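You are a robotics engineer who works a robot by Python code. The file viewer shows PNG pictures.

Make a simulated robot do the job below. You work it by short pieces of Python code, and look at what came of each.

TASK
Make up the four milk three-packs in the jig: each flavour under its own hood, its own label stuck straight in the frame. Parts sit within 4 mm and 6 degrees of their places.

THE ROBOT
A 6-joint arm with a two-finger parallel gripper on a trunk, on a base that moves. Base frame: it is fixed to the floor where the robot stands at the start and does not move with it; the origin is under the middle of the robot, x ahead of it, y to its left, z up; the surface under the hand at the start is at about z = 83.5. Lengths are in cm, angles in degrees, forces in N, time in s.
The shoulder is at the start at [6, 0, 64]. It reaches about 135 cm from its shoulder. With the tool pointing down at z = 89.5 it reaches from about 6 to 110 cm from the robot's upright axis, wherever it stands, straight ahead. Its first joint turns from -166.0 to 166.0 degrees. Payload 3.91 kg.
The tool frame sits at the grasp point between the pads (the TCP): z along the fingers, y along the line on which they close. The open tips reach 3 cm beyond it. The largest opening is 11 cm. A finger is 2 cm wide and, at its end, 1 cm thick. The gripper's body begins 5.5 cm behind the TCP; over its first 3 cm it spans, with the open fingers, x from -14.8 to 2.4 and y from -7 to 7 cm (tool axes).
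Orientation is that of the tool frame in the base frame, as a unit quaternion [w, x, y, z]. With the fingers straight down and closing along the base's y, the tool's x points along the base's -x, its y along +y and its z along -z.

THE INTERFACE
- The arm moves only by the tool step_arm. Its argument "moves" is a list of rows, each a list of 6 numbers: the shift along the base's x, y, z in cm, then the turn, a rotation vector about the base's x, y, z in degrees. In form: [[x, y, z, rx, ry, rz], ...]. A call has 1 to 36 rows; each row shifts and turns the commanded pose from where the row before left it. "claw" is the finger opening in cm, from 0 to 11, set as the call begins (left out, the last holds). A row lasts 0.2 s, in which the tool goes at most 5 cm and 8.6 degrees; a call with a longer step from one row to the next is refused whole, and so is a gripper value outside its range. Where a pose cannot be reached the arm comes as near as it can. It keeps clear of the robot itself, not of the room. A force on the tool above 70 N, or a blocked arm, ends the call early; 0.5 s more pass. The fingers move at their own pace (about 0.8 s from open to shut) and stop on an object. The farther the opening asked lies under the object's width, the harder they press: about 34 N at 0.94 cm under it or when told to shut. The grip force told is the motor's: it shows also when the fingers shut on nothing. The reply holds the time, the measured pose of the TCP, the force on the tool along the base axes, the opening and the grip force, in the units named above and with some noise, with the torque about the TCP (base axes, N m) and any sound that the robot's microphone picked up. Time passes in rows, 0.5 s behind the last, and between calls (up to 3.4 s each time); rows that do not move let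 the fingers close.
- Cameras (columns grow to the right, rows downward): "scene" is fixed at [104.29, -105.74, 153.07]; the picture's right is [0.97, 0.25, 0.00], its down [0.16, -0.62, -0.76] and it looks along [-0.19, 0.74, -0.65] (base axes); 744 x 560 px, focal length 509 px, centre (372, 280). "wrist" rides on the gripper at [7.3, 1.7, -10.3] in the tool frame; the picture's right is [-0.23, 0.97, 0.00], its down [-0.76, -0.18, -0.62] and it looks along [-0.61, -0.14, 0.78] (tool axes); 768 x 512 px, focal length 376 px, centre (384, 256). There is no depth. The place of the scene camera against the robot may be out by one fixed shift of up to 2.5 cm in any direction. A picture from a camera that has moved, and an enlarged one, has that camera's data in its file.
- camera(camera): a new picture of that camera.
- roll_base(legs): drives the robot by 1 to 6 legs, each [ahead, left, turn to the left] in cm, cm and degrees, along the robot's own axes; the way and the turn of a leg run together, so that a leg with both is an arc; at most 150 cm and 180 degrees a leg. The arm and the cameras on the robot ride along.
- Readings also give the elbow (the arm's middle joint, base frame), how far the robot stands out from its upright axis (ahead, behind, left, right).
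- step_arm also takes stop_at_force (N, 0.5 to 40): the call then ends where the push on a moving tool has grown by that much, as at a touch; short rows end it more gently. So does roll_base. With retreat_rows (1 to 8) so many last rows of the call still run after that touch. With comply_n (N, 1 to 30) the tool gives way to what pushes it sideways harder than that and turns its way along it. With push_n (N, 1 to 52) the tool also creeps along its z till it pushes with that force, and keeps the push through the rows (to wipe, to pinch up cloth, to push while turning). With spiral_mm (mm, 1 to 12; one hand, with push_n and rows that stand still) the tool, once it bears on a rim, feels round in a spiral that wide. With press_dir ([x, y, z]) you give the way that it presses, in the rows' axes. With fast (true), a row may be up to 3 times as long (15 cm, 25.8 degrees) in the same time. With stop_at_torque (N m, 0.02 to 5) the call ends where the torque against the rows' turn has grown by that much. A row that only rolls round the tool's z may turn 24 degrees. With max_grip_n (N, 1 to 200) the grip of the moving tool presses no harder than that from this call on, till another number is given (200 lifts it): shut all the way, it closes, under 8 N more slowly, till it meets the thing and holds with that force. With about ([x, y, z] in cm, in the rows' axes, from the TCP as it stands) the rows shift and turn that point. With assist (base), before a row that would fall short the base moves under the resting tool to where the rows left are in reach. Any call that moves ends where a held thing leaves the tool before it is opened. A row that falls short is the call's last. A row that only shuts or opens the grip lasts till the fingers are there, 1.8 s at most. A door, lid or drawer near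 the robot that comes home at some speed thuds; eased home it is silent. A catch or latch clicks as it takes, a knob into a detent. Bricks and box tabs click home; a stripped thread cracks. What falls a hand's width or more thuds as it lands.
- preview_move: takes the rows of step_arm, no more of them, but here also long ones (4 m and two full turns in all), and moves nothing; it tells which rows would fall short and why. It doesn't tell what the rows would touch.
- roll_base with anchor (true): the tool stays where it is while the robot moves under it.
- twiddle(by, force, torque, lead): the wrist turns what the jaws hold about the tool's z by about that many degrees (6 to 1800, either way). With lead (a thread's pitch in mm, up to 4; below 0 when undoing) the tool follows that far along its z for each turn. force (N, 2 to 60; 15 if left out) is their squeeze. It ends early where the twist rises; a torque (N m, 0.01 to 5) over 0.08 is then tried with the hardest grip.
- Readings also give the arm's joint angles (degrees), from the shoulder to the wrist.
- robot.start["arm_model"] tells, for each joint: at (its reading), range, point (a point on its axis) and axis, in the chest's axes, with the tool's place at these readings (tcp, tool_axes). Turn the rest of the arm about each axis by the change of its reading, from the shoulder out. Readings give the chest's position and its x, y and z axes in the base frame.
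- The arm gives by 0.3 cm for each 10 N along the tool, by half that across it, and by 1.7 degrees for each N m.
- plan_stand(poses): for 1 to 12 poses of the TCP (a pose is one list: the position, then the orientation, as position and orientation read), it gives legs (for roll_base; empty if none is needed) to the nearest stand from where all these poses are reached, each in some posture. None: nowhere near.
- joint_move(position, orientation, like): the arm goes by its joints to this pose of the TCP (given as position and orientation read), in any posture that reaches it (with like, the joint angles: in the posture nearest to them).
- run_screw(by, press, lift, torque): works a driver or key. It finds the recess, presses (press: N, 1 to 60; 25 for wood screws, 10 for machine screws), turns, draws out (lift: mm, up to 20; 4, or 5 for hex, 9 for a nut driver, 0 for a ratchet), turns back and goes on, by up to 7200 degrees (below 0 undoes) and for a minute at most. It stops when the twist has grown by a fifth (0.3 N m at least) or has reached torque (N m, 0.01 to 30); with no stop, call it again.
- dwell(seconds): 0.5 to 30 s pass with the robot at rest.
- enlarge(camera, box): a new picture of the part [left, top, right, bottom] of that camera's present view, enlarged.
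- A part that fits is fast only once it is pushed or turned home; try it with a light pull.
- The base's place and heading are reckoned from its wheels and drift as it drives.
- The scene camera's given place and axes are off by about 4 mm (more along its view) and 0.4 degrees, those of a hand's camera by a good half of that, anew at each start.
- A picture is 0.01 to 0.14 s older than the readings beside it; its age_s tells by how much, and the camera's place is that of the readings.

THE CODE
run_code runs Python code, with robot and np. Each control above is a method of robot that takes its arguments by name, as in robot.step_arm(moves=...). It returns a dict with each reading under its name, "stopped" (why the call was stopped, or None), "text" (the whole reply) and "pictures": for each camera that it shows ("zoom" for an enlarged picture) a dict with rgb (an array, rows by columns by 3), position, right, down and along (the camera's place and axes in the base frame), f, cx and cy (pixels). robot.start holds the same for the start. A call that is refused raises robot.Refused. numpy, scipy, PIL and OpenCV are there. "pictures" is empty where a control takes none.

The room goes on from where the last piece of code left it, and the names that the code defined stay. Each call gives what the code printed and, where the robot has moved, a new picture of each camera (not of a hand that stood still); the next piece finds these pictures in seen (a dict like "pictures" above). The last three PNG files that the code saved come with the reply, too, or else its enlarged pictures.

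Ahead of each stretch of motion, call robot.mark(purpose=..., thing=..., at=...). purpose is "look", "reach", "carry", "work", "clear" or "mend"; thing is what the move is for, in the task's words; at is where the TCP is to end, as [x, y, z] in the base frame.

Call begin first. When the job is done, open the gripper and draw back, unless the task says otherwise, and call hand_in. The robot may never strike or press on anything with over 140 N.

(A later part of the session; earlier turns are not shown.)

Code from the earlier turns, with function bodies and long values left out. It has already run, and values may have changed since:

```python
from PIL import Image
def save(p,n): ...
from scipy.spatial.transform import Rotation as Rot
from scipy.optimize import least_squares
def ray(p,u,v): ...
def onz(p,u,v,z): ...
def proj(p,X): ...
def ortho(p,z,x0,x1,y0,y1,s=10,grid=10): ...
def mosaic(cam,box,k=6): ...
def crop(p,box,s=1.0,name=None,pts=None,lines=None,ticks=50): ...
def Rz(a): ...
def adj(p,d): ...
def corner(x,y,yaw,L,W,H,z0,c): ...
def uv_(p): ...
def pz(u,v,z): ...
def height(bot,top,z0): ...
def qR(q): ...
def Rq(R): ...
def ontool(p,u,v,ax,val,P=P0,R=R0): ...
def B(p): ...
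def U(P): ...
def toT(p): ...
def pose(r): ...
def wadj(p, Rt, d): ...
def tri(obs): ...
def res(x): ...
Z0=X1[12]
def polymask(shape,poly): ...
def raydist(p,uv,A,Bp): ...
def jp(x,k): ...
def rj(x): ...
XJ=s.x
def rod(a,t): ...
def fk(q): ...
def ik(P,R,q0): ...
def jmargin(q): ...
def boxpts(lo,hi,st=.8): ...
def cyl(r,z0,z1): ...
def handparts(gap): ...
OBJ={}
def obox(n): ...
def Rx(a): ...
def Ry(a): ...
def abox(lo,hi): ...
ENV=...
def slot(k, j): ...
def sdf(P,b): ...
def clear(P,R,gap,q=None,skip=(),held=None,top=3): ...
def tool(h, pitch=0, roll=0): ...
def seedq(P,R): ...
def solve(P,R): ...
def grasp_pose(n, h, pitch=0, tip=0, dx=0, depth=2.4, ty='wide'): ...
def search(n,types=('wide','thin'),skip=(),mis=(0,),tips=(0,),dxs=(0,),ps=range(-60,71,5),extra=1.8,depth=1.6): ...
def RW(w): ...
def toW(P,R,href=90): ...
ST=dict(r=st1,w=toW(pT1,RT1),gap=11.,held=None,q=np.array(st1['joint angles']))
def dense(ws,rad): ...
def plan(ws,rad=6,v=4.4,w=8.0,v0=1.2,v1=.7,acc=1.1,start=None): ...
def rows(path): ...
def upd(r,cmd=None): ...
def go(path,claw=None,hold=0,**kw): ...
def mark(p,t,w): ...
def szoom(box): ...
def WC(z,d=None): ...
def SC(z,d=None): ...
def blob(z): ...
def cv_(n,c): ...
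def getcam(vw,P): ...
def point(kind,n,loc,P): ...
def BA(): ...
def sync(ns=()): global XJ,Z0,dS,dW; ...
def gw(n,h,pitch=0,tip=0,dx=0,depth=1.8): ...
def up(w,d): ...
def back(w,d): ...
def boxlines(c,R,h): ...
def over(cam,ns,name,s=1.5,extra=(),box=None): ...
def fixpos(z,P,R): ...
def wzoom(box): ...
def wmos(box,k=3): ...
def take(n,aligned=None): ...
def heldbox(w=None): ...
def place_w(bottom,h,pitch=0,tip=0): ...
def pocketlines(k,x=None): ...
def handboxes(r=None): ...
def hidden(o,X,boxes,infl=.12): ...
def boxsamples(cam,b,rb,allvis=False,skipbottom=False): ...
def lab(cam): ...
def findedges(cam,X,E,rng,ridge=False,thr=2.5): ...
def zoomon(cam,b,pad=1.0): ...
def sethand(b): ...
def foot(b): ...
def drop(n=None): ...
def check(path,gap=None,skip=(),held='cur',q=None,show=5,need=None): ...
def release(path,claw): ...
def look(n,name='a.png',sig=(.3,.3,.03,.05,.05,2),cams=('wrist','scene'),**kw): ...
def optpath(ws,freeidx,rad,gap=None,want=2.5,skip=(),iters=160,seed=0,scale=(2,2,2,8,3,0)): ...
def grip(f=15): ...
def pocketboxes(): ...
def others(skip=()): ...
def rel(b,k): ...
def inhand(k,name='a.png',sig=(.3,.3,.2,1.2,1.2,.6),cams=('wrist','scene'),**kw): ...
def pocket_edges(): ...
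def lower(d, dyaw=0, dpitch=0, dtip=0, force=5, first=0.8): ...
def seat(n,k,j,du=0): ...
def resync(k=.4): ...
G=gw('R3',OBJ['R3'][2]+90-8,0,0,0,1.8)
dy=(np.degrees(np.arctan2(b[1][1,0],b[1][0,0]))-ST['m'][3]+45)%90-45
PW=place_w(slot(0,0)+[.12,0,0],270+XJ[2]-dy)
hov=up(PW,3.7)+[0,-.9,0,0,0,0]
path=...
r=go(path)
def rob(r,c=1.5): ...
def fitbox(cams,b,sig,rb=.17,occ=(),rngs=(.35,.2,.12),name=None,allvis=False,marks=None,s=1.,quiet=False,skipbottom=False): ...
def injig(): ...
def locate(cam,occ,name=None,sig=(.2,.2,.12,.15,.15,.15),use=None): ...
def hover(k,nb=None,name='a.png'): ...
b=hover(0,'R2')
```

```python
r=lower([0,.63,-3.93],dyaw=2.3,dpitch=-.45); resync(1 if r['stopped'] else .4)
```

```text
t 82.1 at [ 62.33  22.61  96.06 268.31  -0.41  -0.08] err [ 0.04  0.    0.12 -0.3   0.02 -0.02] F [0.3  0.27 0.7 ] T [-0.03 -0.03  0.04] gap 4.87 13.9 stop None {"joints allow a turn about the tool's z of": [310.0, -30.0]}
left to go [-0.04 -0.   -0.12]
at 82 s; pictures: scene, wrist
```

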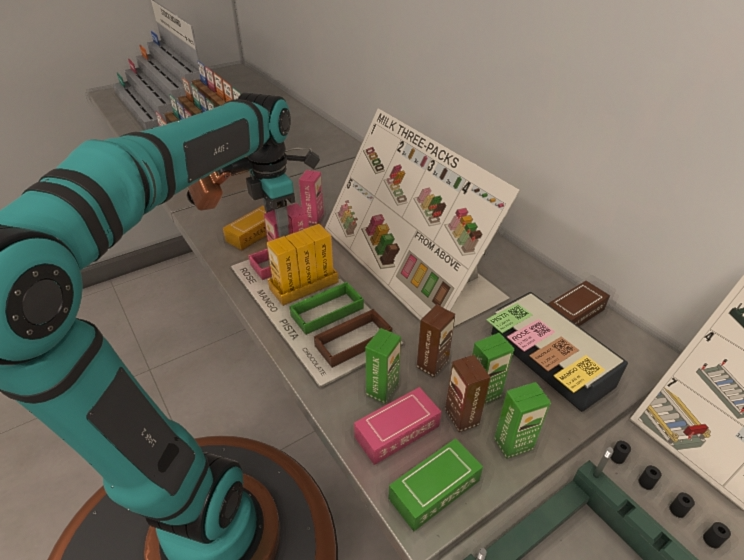

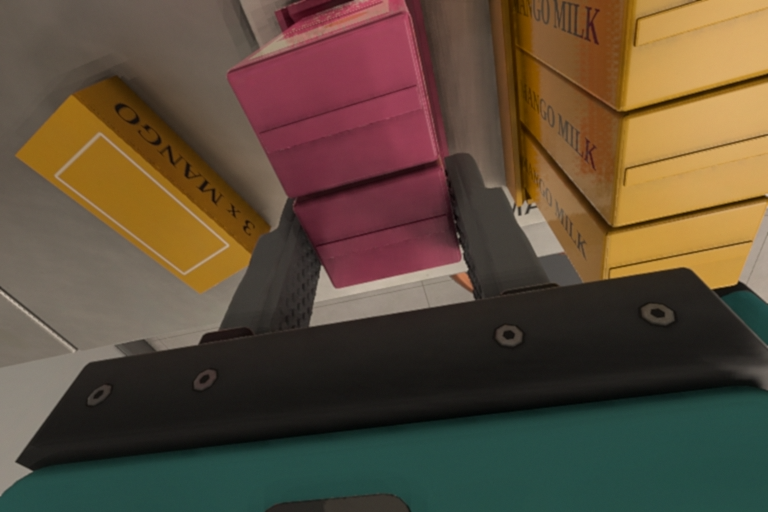

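```python
seat('R3',0,.02); seat('R2',0,3.9,-.05)
G=gw('R1',OBJ['R1'][2]+90,0,0,0,2.0)
path=plan([up(ST['w'],7),up(G,7),G],rad=[3,3.5],v1=.5); check(path,gap=6.6,need=.5,show=7)
mark('reach','rose milk carton',G); r=release(path,6.6); assert not r['stopped']; resync()
r=grip(); resync(); assert 4.6<r['finger_gap']<4.9
take('R1'); inhand(0,name=None,cams=('wrist',),sig=(.3,.3,.08,.6,.6,1))
PW=place_w(slot(0,-3.85)+[.12,0,0],270+XJ[2]); hov=up(PW,3.7)+[0,-.7,0,0,0,0]
path=plan([up(ST['w'],5.5),[53,19,101.5,255,0,0],hov+[-1,-1.5,.8,0,0,0],hov],rad=[2.5,6,1.5]); check(path,skip=('table',),need=.5,show=7)
```

```text
rows 12 joint margin 30 dq/row 8 q [-41.   4.   0.  98.   0.  78. -90.] [(0.74, 'R3', 'fing', 1), (0.87, 'R1', 'fing', 10), (1.28, 'R2', 'fing', 1), (2.16, 'M3', 'fing', 1), (2.3, 'M1', 'fing', 1), (2.53, 'M2', 'fing', 1), (4.23, 'board', 'cam', 12)]
t 85.6 at [ 49.29  37.08  94.96 221.54  -0.     0.11] err [ 0.05 -0.03 -0.1   0.33 -0.    0.11] F [ 0.86  0.24 -0.5 ] T [ 0.02 -0.04  0.01] gap 6.6 0.1 stop None {"joints allow a turn about the tool's z of": [260.0, -80.0]}
t 87.6 at [ 49.3   37.1   95.01 221.54   0.12  -0.23] err [ 0.04  0.   -0.01  0.2   0.12 -0.27] F [ 0.39 -0.59 -0.3 ] T [-0.04  0.03  0.02] gap 4.78 13.8 stop None {'mean force': [-0.11, -0.12, 0.12], "joints allow a turn about the tool's z of": [260.0, -80.0]}
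in hand [-0.03  0.    5.6 ]
fit [-0.03  0.04  0.05  0.89  0.02 -0.59] n [46] med mm 0.13 inl 1.00
held foot, top, yaw in pocket axes [-12.78  14.38  -0.7 ] [-12.6   14.47  11.2 ] 39.86786619260465
rows 11 joint margin 31 dq/row 7 q [ -45.  -18.    0.  115.    0.   83. -137.] [(0.63, 'R3', 'held', 11), (1.01, 'pk0', 'held', 11), (2.2, 'hM', 'held', 4), (2.75, 'board', 'held', 1), (3.66, 'M1', 'fing', 11), (3.98, 'M3', 'fing', 11), (4.07, 'pk1', 'held', 11)]
at 88 s; pictures: scene, wrist, 194_zoom.png
```

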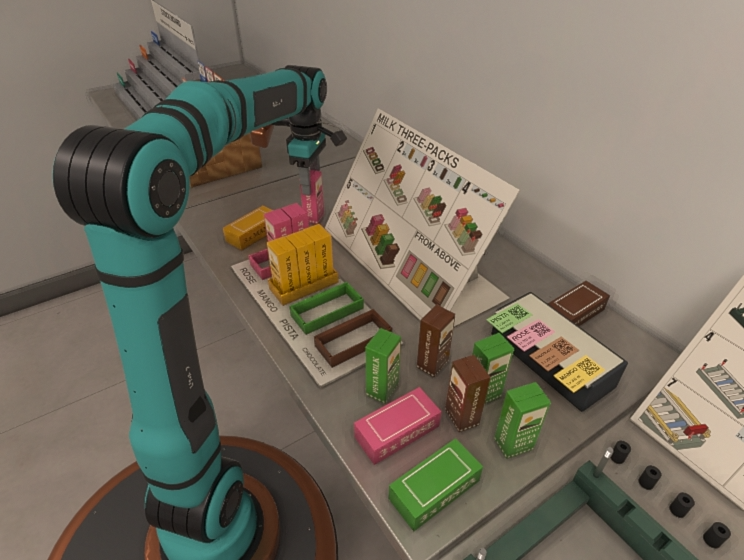

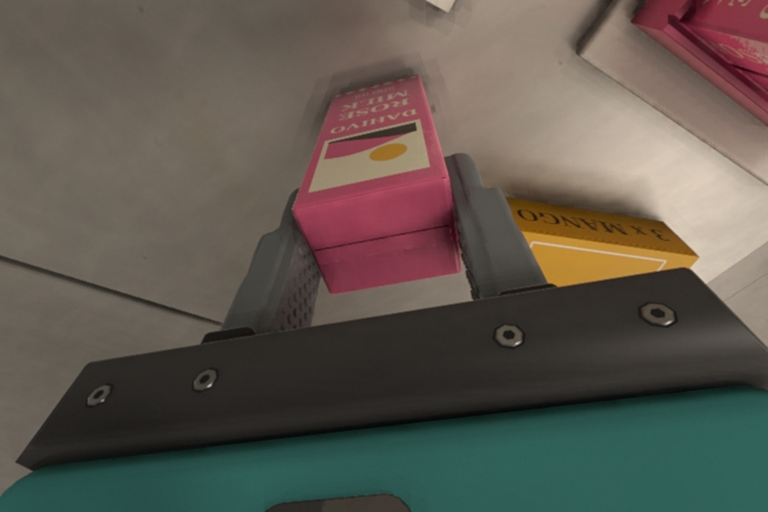

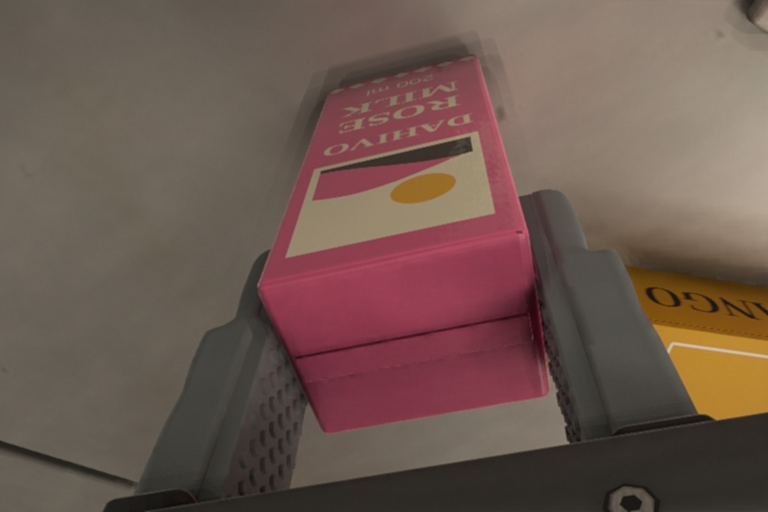

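```python
ST['hR']=np.round(ST['hR']); ST['hc']=np.array([-.08,0,5.6]); sethand(heldbox())
PW=place_w(slot(0,-3.85)+[.12,0,0],270+XJ[2]); hov=up(PW,3.7)+[0,-.75,0,0,0,0]
path=plan([up(ST['w'],5.5),[53,19,101.5,255,0,0],hov+[-1,-1.5,.8,0,0,0],hov],rad=[2.5,6,1.5]); check(path,skip=('table',),need=.5,show=7)
mark('carry','rose milk carton',PW); r=go(path); resync(); b=hover(0,'R3')
```

```text
rows 11 joint margin 31 dq/row 7 q [ -45.  -18.    0.  115.    0.   83. -137.] [(0.82, 'R3', 'held', 11), (1.04, 'pk0', 'held', 11), (2.13, 'hM', 'held', 4), (2.7, 'board', 'held', 1), (3.64, 'M1', 'fing', 11), (4.01, 'M3', 'fing', 11), (4.09, 'pk1', 'held', 11)]
t 91.1 at [ 62.27  18.31  99.23 271.18  -0.26  -0.01] err [-0.12 -0.02 -0.23  0.09 -0.26 -0.01] F [ 0.02 -1.06 -2.3 ] T [-0.01  0.03 -0.02] gap 4.78 14.1 stop None {"joints allow a turn about the tool's z of": [300.0, -30.0]}
locate [-0.01  0.16  0.08  0.03 -0.03 -0.  ] 54 med mm 0.09
wrist  [-0.   -4.47  3.58] [-0.02 -4.4  15.48] 0.019160698977856327
scene  [-0.12 -4.29  3.6 ] [-0.12 -4.32 15.5 ] -0.12705558117221472
fit [ 0.02 -0.1   0.07 -0.6  -0.23 -0.2 ] n [22, 36] med mm 0.11 inl 0.91
both   [-0.04 -4.31  3.65] [-0.01 -4.36 15.55] -0.17988279142059582
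  nb w [ 0.    0.01 -0.  ] [ 0.    0.01 11.9 ] 0.14408590084384798
  nb s [-0.09  0.02  0.01] [-0.09  0.02 11.91] 0.02852652565699998
at 91 s; pictures: scene, wrist, a.png
```

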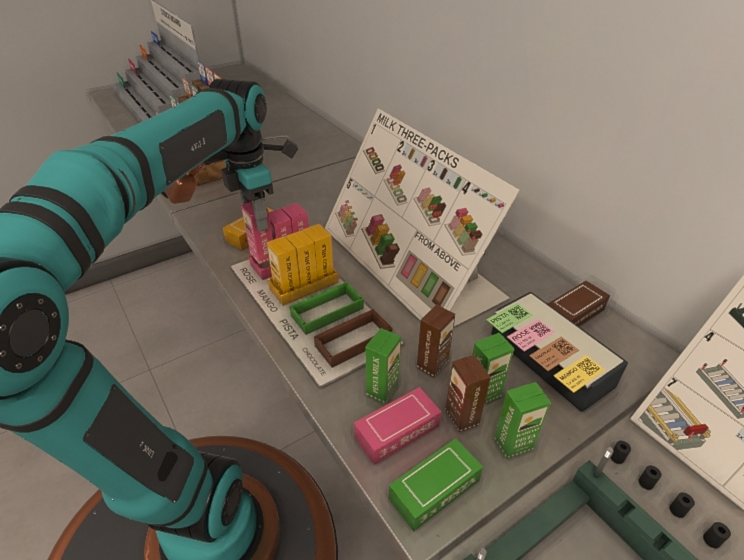

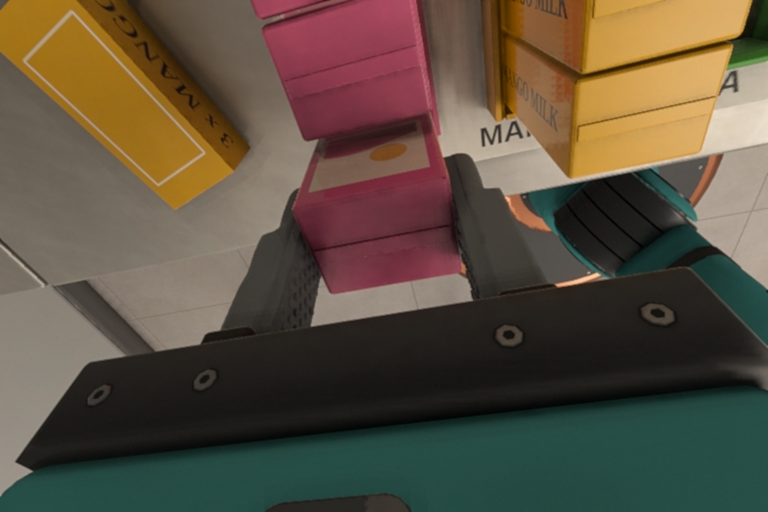

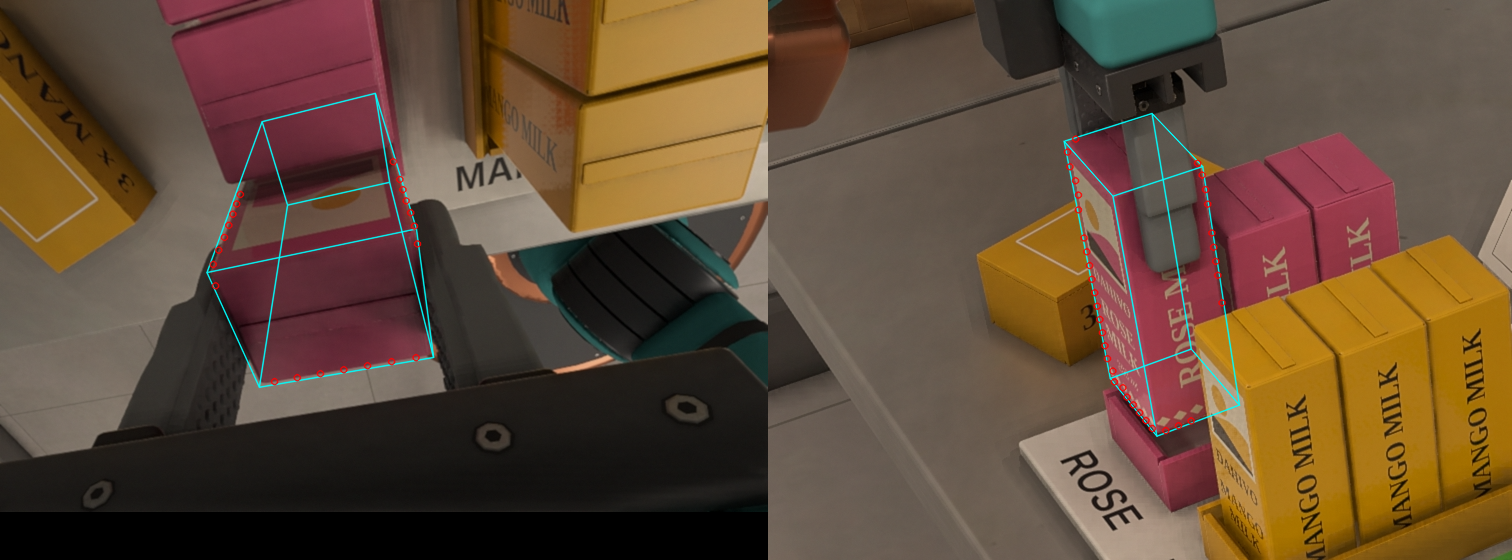

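```python
r=lower([.02,.5,-3.66],dyaw=.15,first=.9); resync(1 if r['stopped'] else .4)
seat('R1',0,-3.83)
for m,p in ((0,0),(-5,0),(-8,0),(-10,0),(-12,0),(-8,-10),(-8,10)):
    G=gw('C3',OBJ['C3'][2]+180+m,p,0,0,1.8); q,ok=solve(G[:3],RW(G)); print(m,p,clear(G[:3],RW(G),6.,q,skip=('C3',),top=3))
```

```text
t 93.6 at [ 62.33  18.94  95.72 271.18  -0.15  -0.06] err [-0.03  0.11  0.01 -0.09 -0.05 -0.05] F [-0.64 -1.38 -3.  ] T [-0.05 -0.   -0.02] gap 4.78 13.9 stop None {"joints allow a turn about the tool's z of": [310.0, -30.0]}
left to go [ 0.03 -0.11 -0.01]
0 0 [(-0.05, 'board', 'copper'), (2.93, 'wall', 'rail'), (4.09, 'strutL', 'copper')]
-5 0 [(0.73, 'board', 'copper'), (2.82, 'wall', 'rail'), (4.27, 'strutL', 'copper')]
-8 0 [(1.24, 'board', 'copper'), (2.78, 'wall', 'rail'), (4.3, 'strutL', 'copper')]
-10 0 [(1.58, 'board', 'copper'), (2.76, 'wall', 'rail'), (4.27, 'strutL', 'copper')]
-12 0 [(1.94, 'board', 'copper'), (2.75, 'wall', 'rail'), (4.24, 'strutL', 'copper')]
-8 -10 [(1.61, 'board', 'copper'), (2.68, 'strutL', 'copper'), (3.4, 'wall', 'rail')]
-8 10 [(1.85, 'wall', 'body'), (1.87, 'board', 'copper'), (5.89, 'strutL', 'copper')]
at 94 s; pictures: scene, wrist
```

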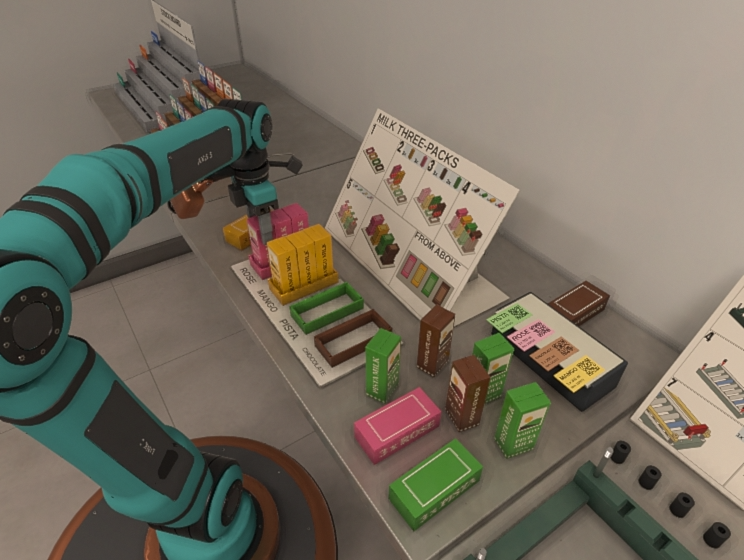

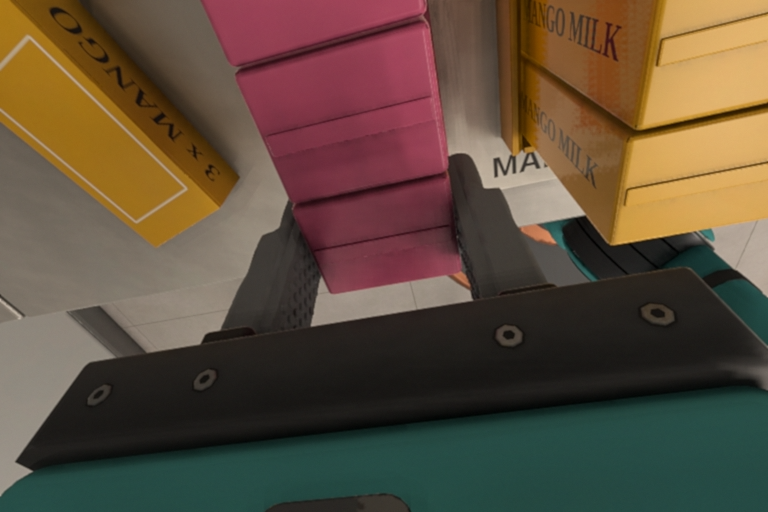

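```python
G=gw('C3',OBJ['C3'][2]+180-10,0,0,0,1.8)
path=plan([up(ST['w'],7),[74,42,118,225,0,0],[80.4,62.6,117,196,0,0],up(G,6)+[0,.2,0,-8,0,0],G],rad=[3,10,6,2.5],v1=.5); check(path,gap=6.1,need=.4,show=7)
mark('reach','chocolate milk carton',G); r=release(path,6.1); assert not r['stopped']; resync()
r=grip(); resync()
```

```text
rows 21 joint margin 12 dq/row 6 q [  -8.   14.    0.   86.    0.   80. -109.] [(0.57, 'R1', 'fing', 2), (0.77, 'C3', 'fing', 19), (1.24, 'R3', 'fing', 2), (1.39, 'board', 'copper', 20), (2.49, 'M1', 'fing', 1), (2.55, 'wall', 'rail', 16), (2.75, 'M3', 'fing', 1)]
t 99.0 at [ 80.3   62.27  95.12 207.3   -0.13   0.1 ] err [-0.07 -0.08 -0.14 -0.08 -0.13  0.1 ] F [0.67 0.6  0.3 ] T [-0.01 -0.02  0.01] gap 6.08 0.1 stop None {"joints allow a turn about the tool's z of": [280.0, -60.0]}
t 100.7 at [ 80.31  62.26  95.17 207.3   -0.01   0.11] err [-0.03 -0.06 -0.03 -0.05  0.04  0.07] F [ 0.45 -0.8   1.3 ] T [ 0.03 -0.04  0.01] gap 3.78 11.8 stop None {'mean force': [-0.15, -0.23, 0.42], "joints allow a turn about the tool's z of": [280.0, -60.0]}
at 101 s; pictures: scene, wrist
```

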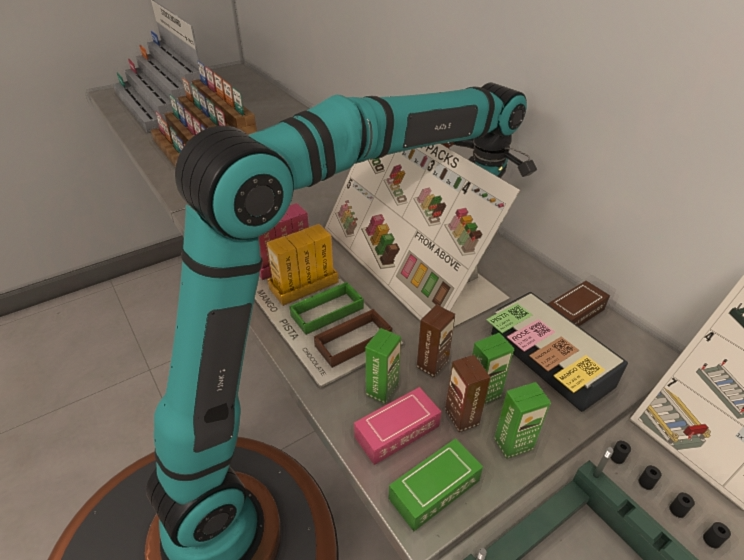

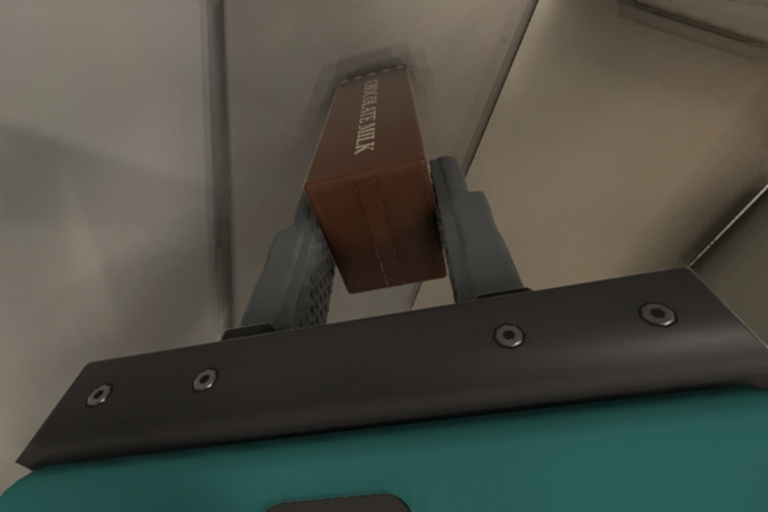

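```python
take('C3'); inhand(3,name='b.png',cams=('wrist',),sig=(.3,.3,.05,.25,.25,.3))
PW=place_w(slot(3,3.88),180+XJ[2]); hov=up(PW,3.7)
path=plan([ST['w']+[0,.3,6,-10,0,0],[81.5,62,125.3,192,0,0],[89,36,124,181,0,0],up(hov,10),hov],rad=[3,8.5,12,4]); check(path,skip=('table',),need=.9,show=7)
mark('carry','chocolate milk carton',PW); r=go(path); resync(); b=hover(3)
```

```text
in hand [0.09 0.   5.76]
fit [-0.15  0.06 -0.15  0.32  0.05  0.28] n [49] med mm 0.24 inl 0.94
held foot, top, yaw in pocket axes [-9.78 39.08 -0.9 ] [-9.75 39.05 11.  ] 26.4855446101744
rows 22 joint margin 3 dq/row 7 q [ -0. -21.   0. 117.   0.  84. -91.] [(1.03, 'pk3', 'held', 22), (1.46, 'board', 'copper', 1), (2.58, 'wall', 'rail', 3), (4.19, 'pk2', 'held', 22), (4.25, 'strutL', 'copper', 1), (6.13, 'strutR', 'rail', 1), (6.5, 'P1', 'held', 21)]
t 105.6 at [ 90.67  27.14  99.97 181.29   0.04  -0.11] err [-0.07 -0.05  0.2   0.2   0.04 -0.11] F [-0.25  0.58 -3.  ] T [-0.04 -0.03 -0.02] gap 3.78 13.3 stop None {"joints allow a turn about the tool's z of": [260.0, -80.0]}
locate [ 0.03  0.12 -0.07  0.05 -0.02 -0.01] 76 med mm 0.13
wrist  [0.01 3.93 3.72] [-0.02  3.86 15.62] 0.28913920552061967
scene  [-0.3   4.14  3.74] [-0.17  4.04 15.64] 0.23047284794064637
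fit [ 0.03  0.01  0.08  0.02  0.26 -0.4 ] n [50, 40] med mm 0.22 inl 0.89
both   [0.01 3.94 3.8 ] [ 0.03  3.87 15.7 ] -0.11414606075734213
at 106 s; pictures: scene, wrist, b.png, a.png
```

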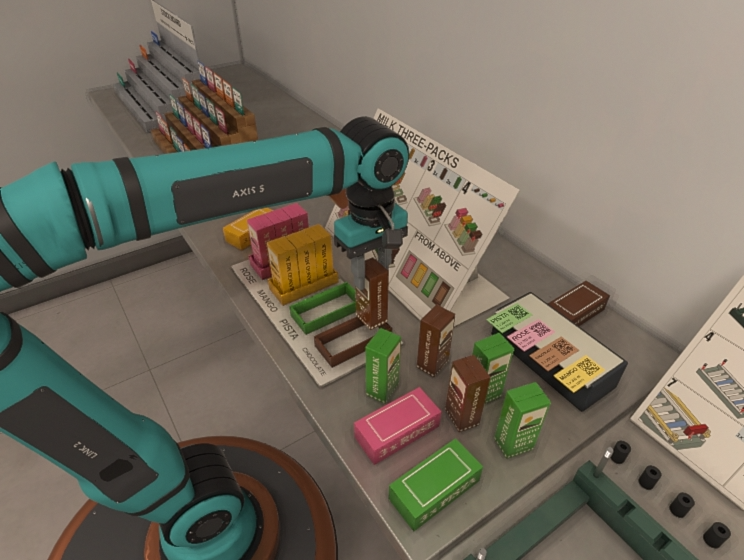

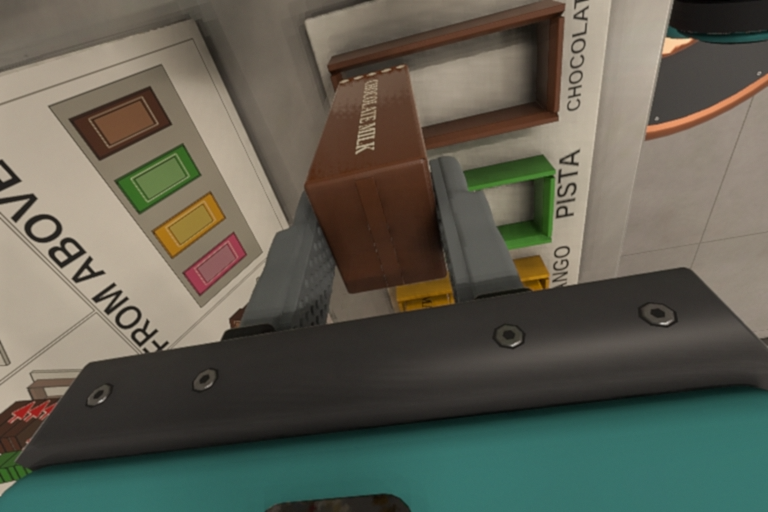

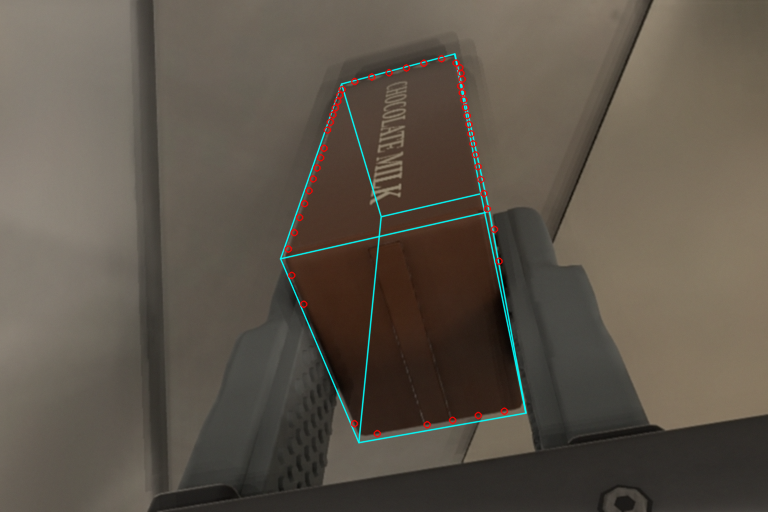

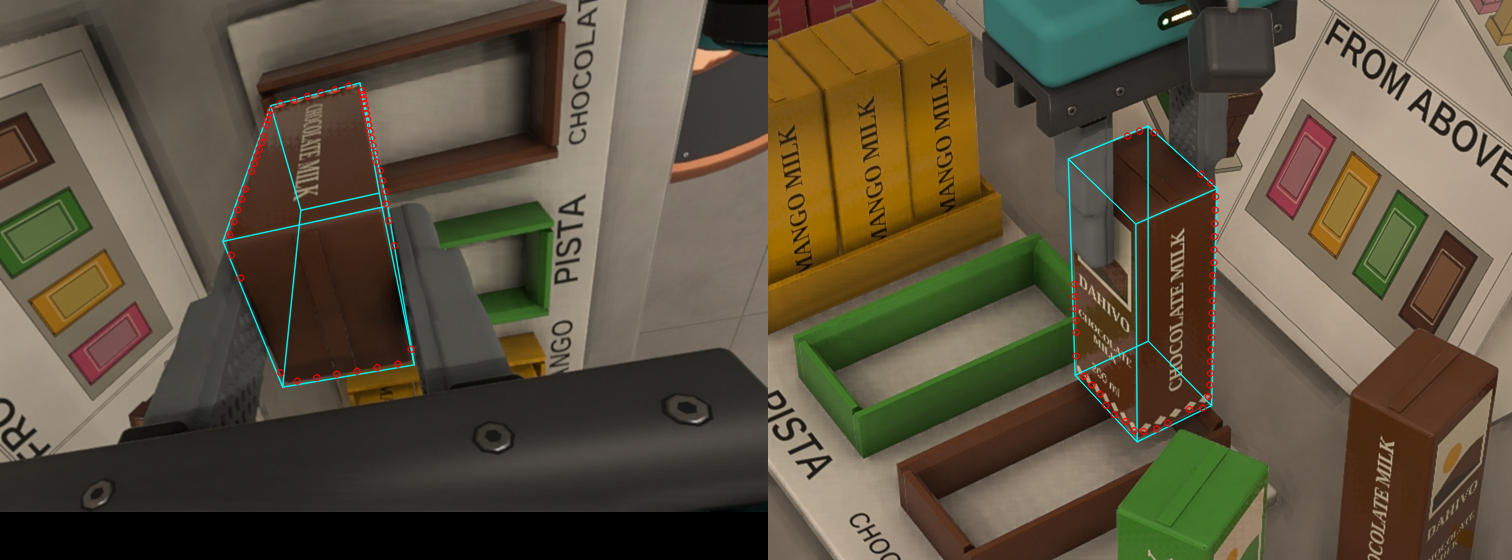

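```python
r=lower([0,-.05,-3.8],dyaw=-.15); resync(1 if r['stopped'] else .4)
assert abs(ST['m'][2]-96.05)<.35
seat('C3',3,3.88)
G=gw('C1',OBJ['C1'][2]+90,0,0,0,2.0)
path=plan([up(ST['w'],6),up(G,6.8),G],rad=[2.5,2.5],v1=.5); check(path,gap=6.4,need=.5,show=7)
mark('reach','chocolate milk carton',G); r=release(path,6.4); assert not r['stopped']; resync()
r=grip(); resync(); assert 4.6<r['finger_gap']<4.9
take('C1'); inhand(3,name='b.png',cams=('wrist',),sig=(.3,.3,.05,.2,.2,.3))
PW=place_w(slot(3,0),90+XJ[2]); hov=up(PW,3.7)+[0,-.7,0,0,0,0]
path=plan([up(ST['w'],15),[92,21,110,110,0,0],hov+[0,-1.8,5,0,0,0],hov],rad=[2,3,3]); check(path,skip=('table',),show=7)
```

```text
t 107.5 at [ 90.85  27.16  96.35 180.78   0.4   -0.09] err [ 0.14  0.04  0.3  -0.24  0.39 -0.05] F [-1.8  -0.54 -2.9 ] T [0.03 0.18 0.03] gap 3.78 13.4 stop None {"joints allow a turn about the tool's z of": [260.0, -80.0]}
left to go [-0.14 -0.04 -0.3 ]
rows 9 joint margin 27 dq/row 11 q [  15.  -14.    0.  116.    0.   78. -123.] [(0.8, 'C1', 'fing', 7), (1.16, 'C3', 'fing', 1), (2.79, 'P1', 'fing', 8), (5.44, 'board', 'fing', 9), (6.01, 'disp', 'fing', 9), (6.09, 'C2', 'fing', 8), (6.44, 'hR', 'fing', 9)]
t 110.6 at [102.32  32.82  94.93 198.21  -0.14   0.09] err [ 0.05  0.16 -0.13 -0.28 -0.14  0.09] F [0.59 0.54 0.1 ] T [-0.01 -0.01  0.01] gap 6.4 0.0 stop None {"joints allow a turn about the tool's z of": [290.0, -50.0]}
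t 111.7 at [102.32  32.79  94.91 198.46  -0.18   0.31] err [ 0.03  0.07 -0.1   0.08 -0.13  0.28] F [ 0.42 -0.16  0.3 ] T [ 0.02 -0.05  0.  ] gap 4.78 10.0 stop None {'mean force': [0.16, -0.17, 0.28], "joints allow a turn about the tool's z of": [290.0, -50.0]}
in hand [-0.1  0.   5.5]
fit [ 0.03  0.02 -0.12  0.22 -0.25  0.05] n [51] med mm 0.12 inl 1.00
held foot, top, yaw in pocket axes [11.65  9.13 -0.87] [11.68  9.15 11.03] 17.417789115194637
rows 21 joint margin 19 dq/row 9 q [ -0. -26.   0. 120.   0.  86.  -1.] [(0.78, 'C3', 'held', 21), (1.02, 'pk3', 'held', 21), (3.4, 'P1', 'held', 10), (3.59, 'board', 'held', 1), (4.18, 'pk2', 'held', 21), (5.49, 'P2', 'held', 1), (5.96, 'hR', 'held', 1)]
at 112 s; pictures: scene, wrist, b.png
```

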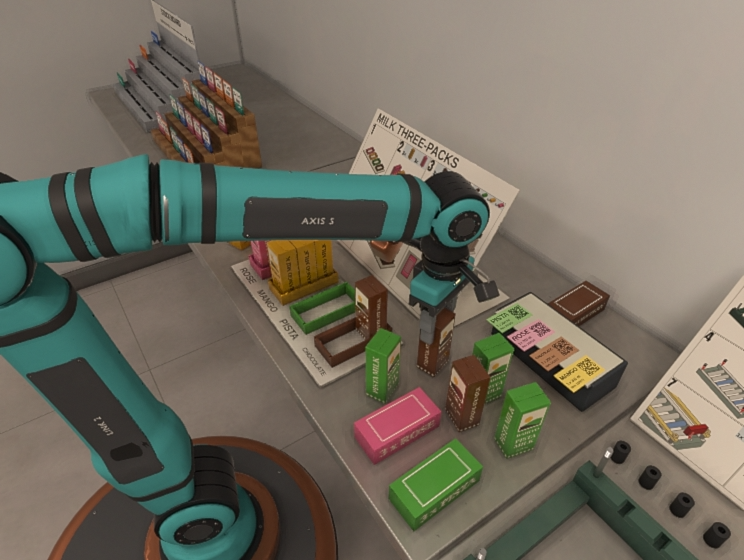

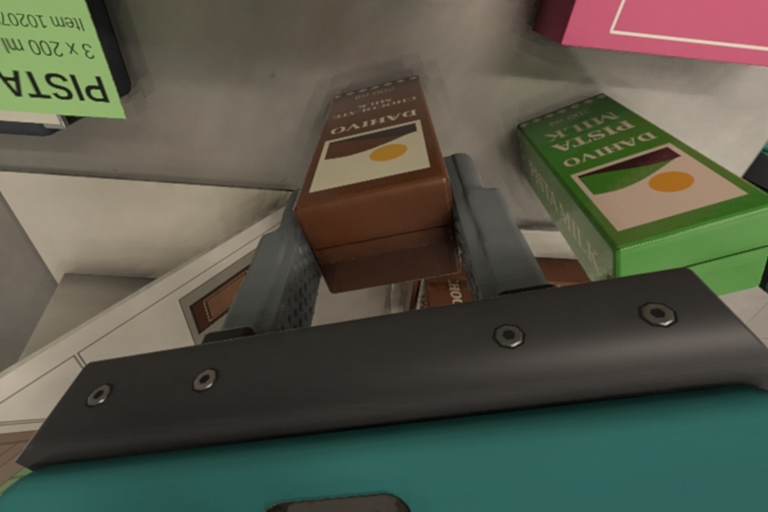

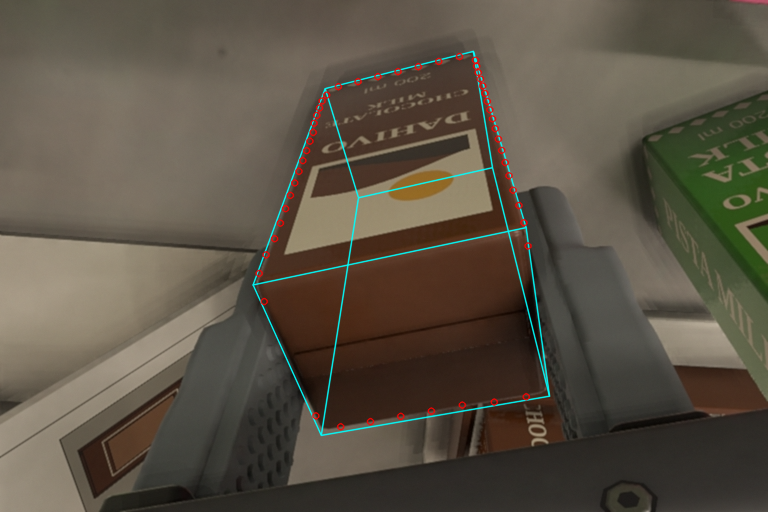

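```python
mark('carry','chocolate milk carton',PW); r=go(path); resync(); b=hover(3,'C3')
```

```text
t 116.4 at [90.8  22.52 99.6  91.29 -0.46 -0.17] err [ 0.12 -0.02  0.12  0.2  -0.46 -0.17] F [ 0.41  1.04 -1.9 ] T [-0.01  0.01 -0.02] gap 4.8 13.4 stop None {"joints allow a turn about the tool's z of": [170.0, -170.0]}
locate [-0.16 -0.09 -0.03 -0.01  0.09  0.04] 87 med mm 0.18
wrist  [-0.15 -0.88  3.75] [-0.15 -0.91 15.65] -0.24811831438523768
scene  [-0.42 -0.87  3.79] [-0.41 -0.78 15.69] -0.18438090929694795
fit [-0.02 -0.05  0.04 -0.42  0.15  0.46] n [52, 30] med mm 0.15 inl 0.79
both   [-0.18 -0.97  3.79] [-0.16 -0.92 15.68] 0.21642213589208126
  nb w [ 0.04  3.88 -0.  ] [ 0.04  3.88 11.9 ] -0.02536195845438982
  nb s [-0.03  3.81 -0.  ] [-0.03  3.81 11.9 ] -0.1645617691313248
at 116 s; pictures: scene, wrist, a.png
```

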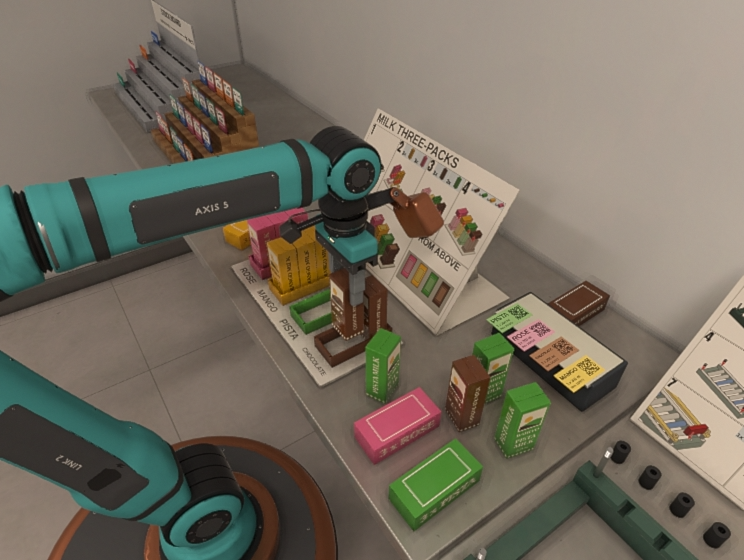

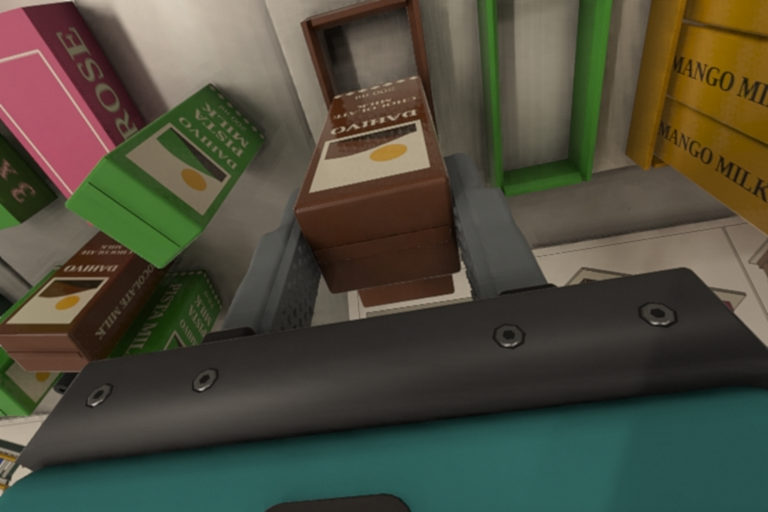

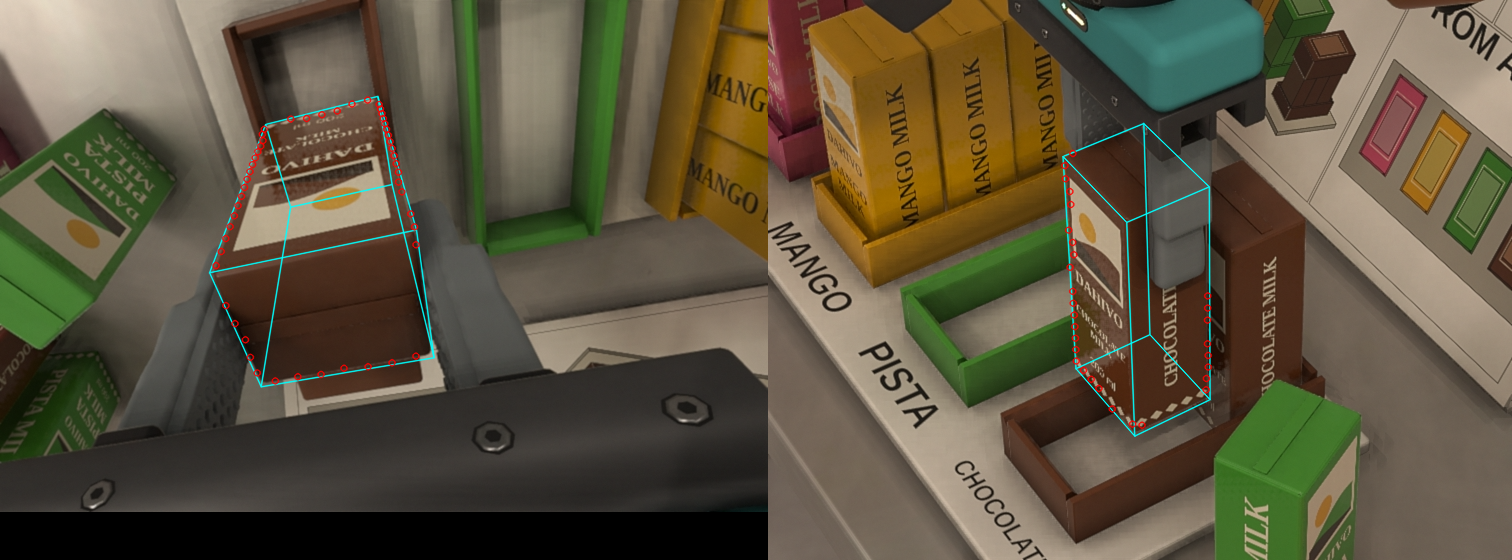

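```python
r=lower([.13,.87,-3.76],dyaw=.1); resync(1 if r['stopped'] else .4)
assert abs(ST['m'][2]-95.85)<.35
seat('C1',3,0)
G=gw('C2',OBJ['C2'][2]+90,0,0,0,2.0)
path=plan([up(ST['w'],6.2),up(G,7),G],rad=[2.5,2.5],v1=.5); check(path,gap=6.3,need=.4,show=7)
mark('reach','chocolate milk carton',G); r=release(path,6.3); assert not r['stopped']; resync()
r=grip(); resync(); assert 4.6<r['finger_gap']<4.9
take('C2'); inhand(3,name='b.png',cams=('wrist',),sig=(.3,.3,.05,.2,.2,.3))
PW=place_w(slot(3,-3.85),90+XJ[2]); hov=up(PW,3.7)+[0,-.7,0,0,0,0]
path=plan([ST['w']+[0,-1.5,6,0,0,0],[111,15,101.5,86,0,0],[95,14.5,101,91,0,0],hov],rad=[2.5,5,3]); check(path,skip=('table',),show=7)
```

```text
t 118.5 at [90.81 23.35 95.82 91.39 -0.5  -0.27] err [-0.04 -0.05  0.05  0.12 -0.32 -0.21] F [-0.98  0.19 -2.  ] T [-0.01  0.01  0.01] gap 4.8 13.6 stop None {"joints allow a turn about the tool's z of": [170.0, -170.0]}
left to go [ 0.04  0.05 -0.05]
rows 12 joint margin 25 dq/row 6 q [ 29. -12.   0. 115.   0.  77. -18.] [(0.63, 'C1', 'fing', 2), (0.75, 'C2', 'fing', 10), (1.2, 'C3', 'fing', 1), (1.69, 'P3', 'fing', 11), (2.07, 'P2', 'fing', 11), (3.66, 'P1', 'fing', 4), (5.92, 'hP', 'fing', 12)]
t 122.7 at [113.41  29.91  94.9   78.72  -0.07   0.14] err [-0.12  0.11 -0.16  0.18 -0.07  0.14] F [0.65 0.18 0.1 ] T [ 0.02 -0.04  0.01] gap 6.3 0.0 stop None {"joints allow a turn about the tool's z of": [190.0, -150.0]}
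t 124.0 at [113.38  29.89  94.87  78.72   0.11  -0.04] err [-0.1   0.05 -0.12  0.11  0.14 -0.09] F [ 0.25 -0.58  0.2 ] T [-0.07  0.07 -0.01] gap 4.79 13.6 stop None {'mean force': [0.21, -0.12, 0.15], "joints allow a turn about the tool's z of": [190.0, -150.0]}
in hand [0.07 0.   5.46]
fit [-0.04  0.24 -0.12 -0.03  0.01  0.07] n [50] med mm 0.11 inl 0.96
held foot, top, yaw in pocket axes [22.77  6.26 -0.87] [22.76  6.25 11.03] -12.297302011212423
rows 13 joint margin 24 dq/row 8 q [ -0. -30.   0. 122.   0.  88.  -1.] [(0.74, 'C1', 'held', 13), (1.04, 'pk3', 'held', 13), (1.21, 'hR', 'held', 3), (1.3, 'P2', 'held', 1), (2.21, 'P3', 'fing', 1), (2.24, 'P1', 'held', 8), (2.81, 'hP', 'held', 3)]
at 124 s; pictures: scene, wrist, b.png
```

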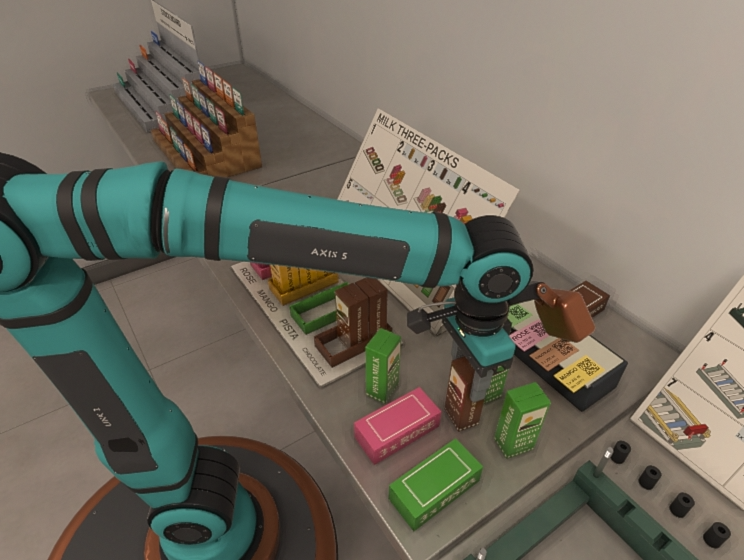

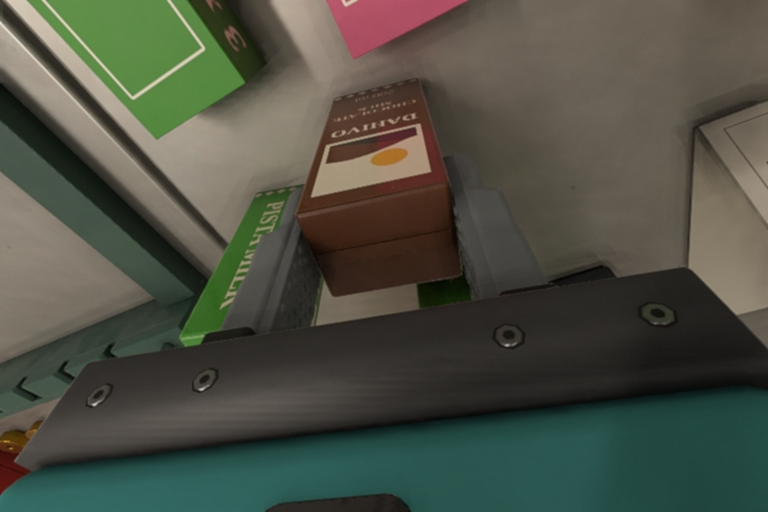

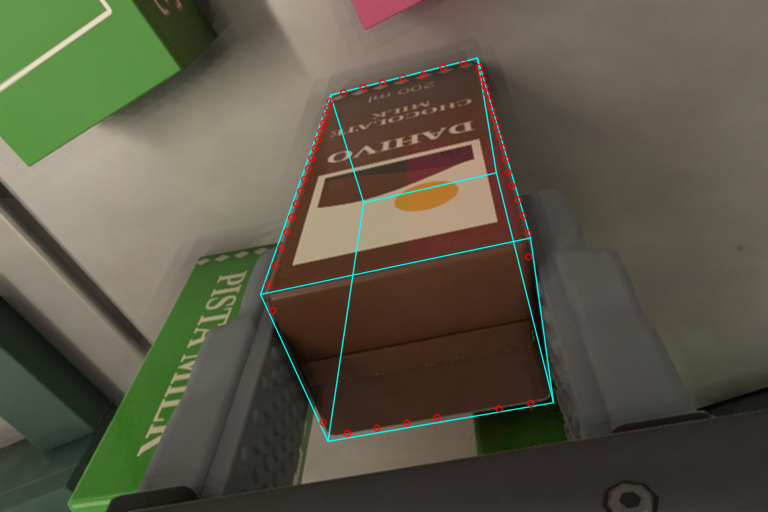

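```python
path=plan([ST['w']+[0,-.8,7,0,0,0],[111,15,102,86,0,0],[95,14.5,101,91,0,0],hov],rad=[2.5,5,3]); check(path,skip=('table',),show=7,need=.6)
mark('carry','chocolate milk carton',PW); r=go(path); resync(); b=hover(3,'C1')
```

```text
rows 13 joint margin 24 dq/row 8 q [ -0. -30.   0. 122.   0.  88.  -1.] [(0.74, 'C1', 'held', 13), (1.04, 'pk3', 'held', 13), (1.2, 'P2', 'held', 1), (2.04, 'hR', 'held', 3), (2.15, 'P3', 'fing', 1), (2.25, 'P1', 'held', 8), (3.39, 'hP', 'held', 3)]
t 127.8 at [90.82 18.49 99.44 90.77  0.16 -0.2 ] err [-0.04 -0.19 -0.   -0.31  0.16 -0.2 ] F [ 0.84 -0.19 -1.3 ] T [0.   0.01 0.04] gap 4.79 13.5 stop None {"joints allow a turn about the tool's z of": [170.0, -170.0]}
locate [ 0.01 -0.08 -0.   -0.03  0.08  0.03] 101 med mm 0.18
wrist  [-0.03 -4.75  3.62] [-0.07 -4.78 15.52] -0.11101236919789415
scene  [-0.3  -4.69  3.65] [-0.33 -4.65 15.55] -0.053148893675711406
fit [-0.01 -0.02  0.07 -0.16  0.09  0.01] n [50, 40] med mm 0.20 inl 0.82
both   [-0.05 -4.79  3.68] [-0.07 -4.79 15.58] -0.09696923963395676
  nb w not seen
  nb s [-0.08 -0.13  0.  ] [-0.08 -0.13 11.9 ] -0.1313913167896814
at 128 s; pictures: scene, wrist, a.png
```

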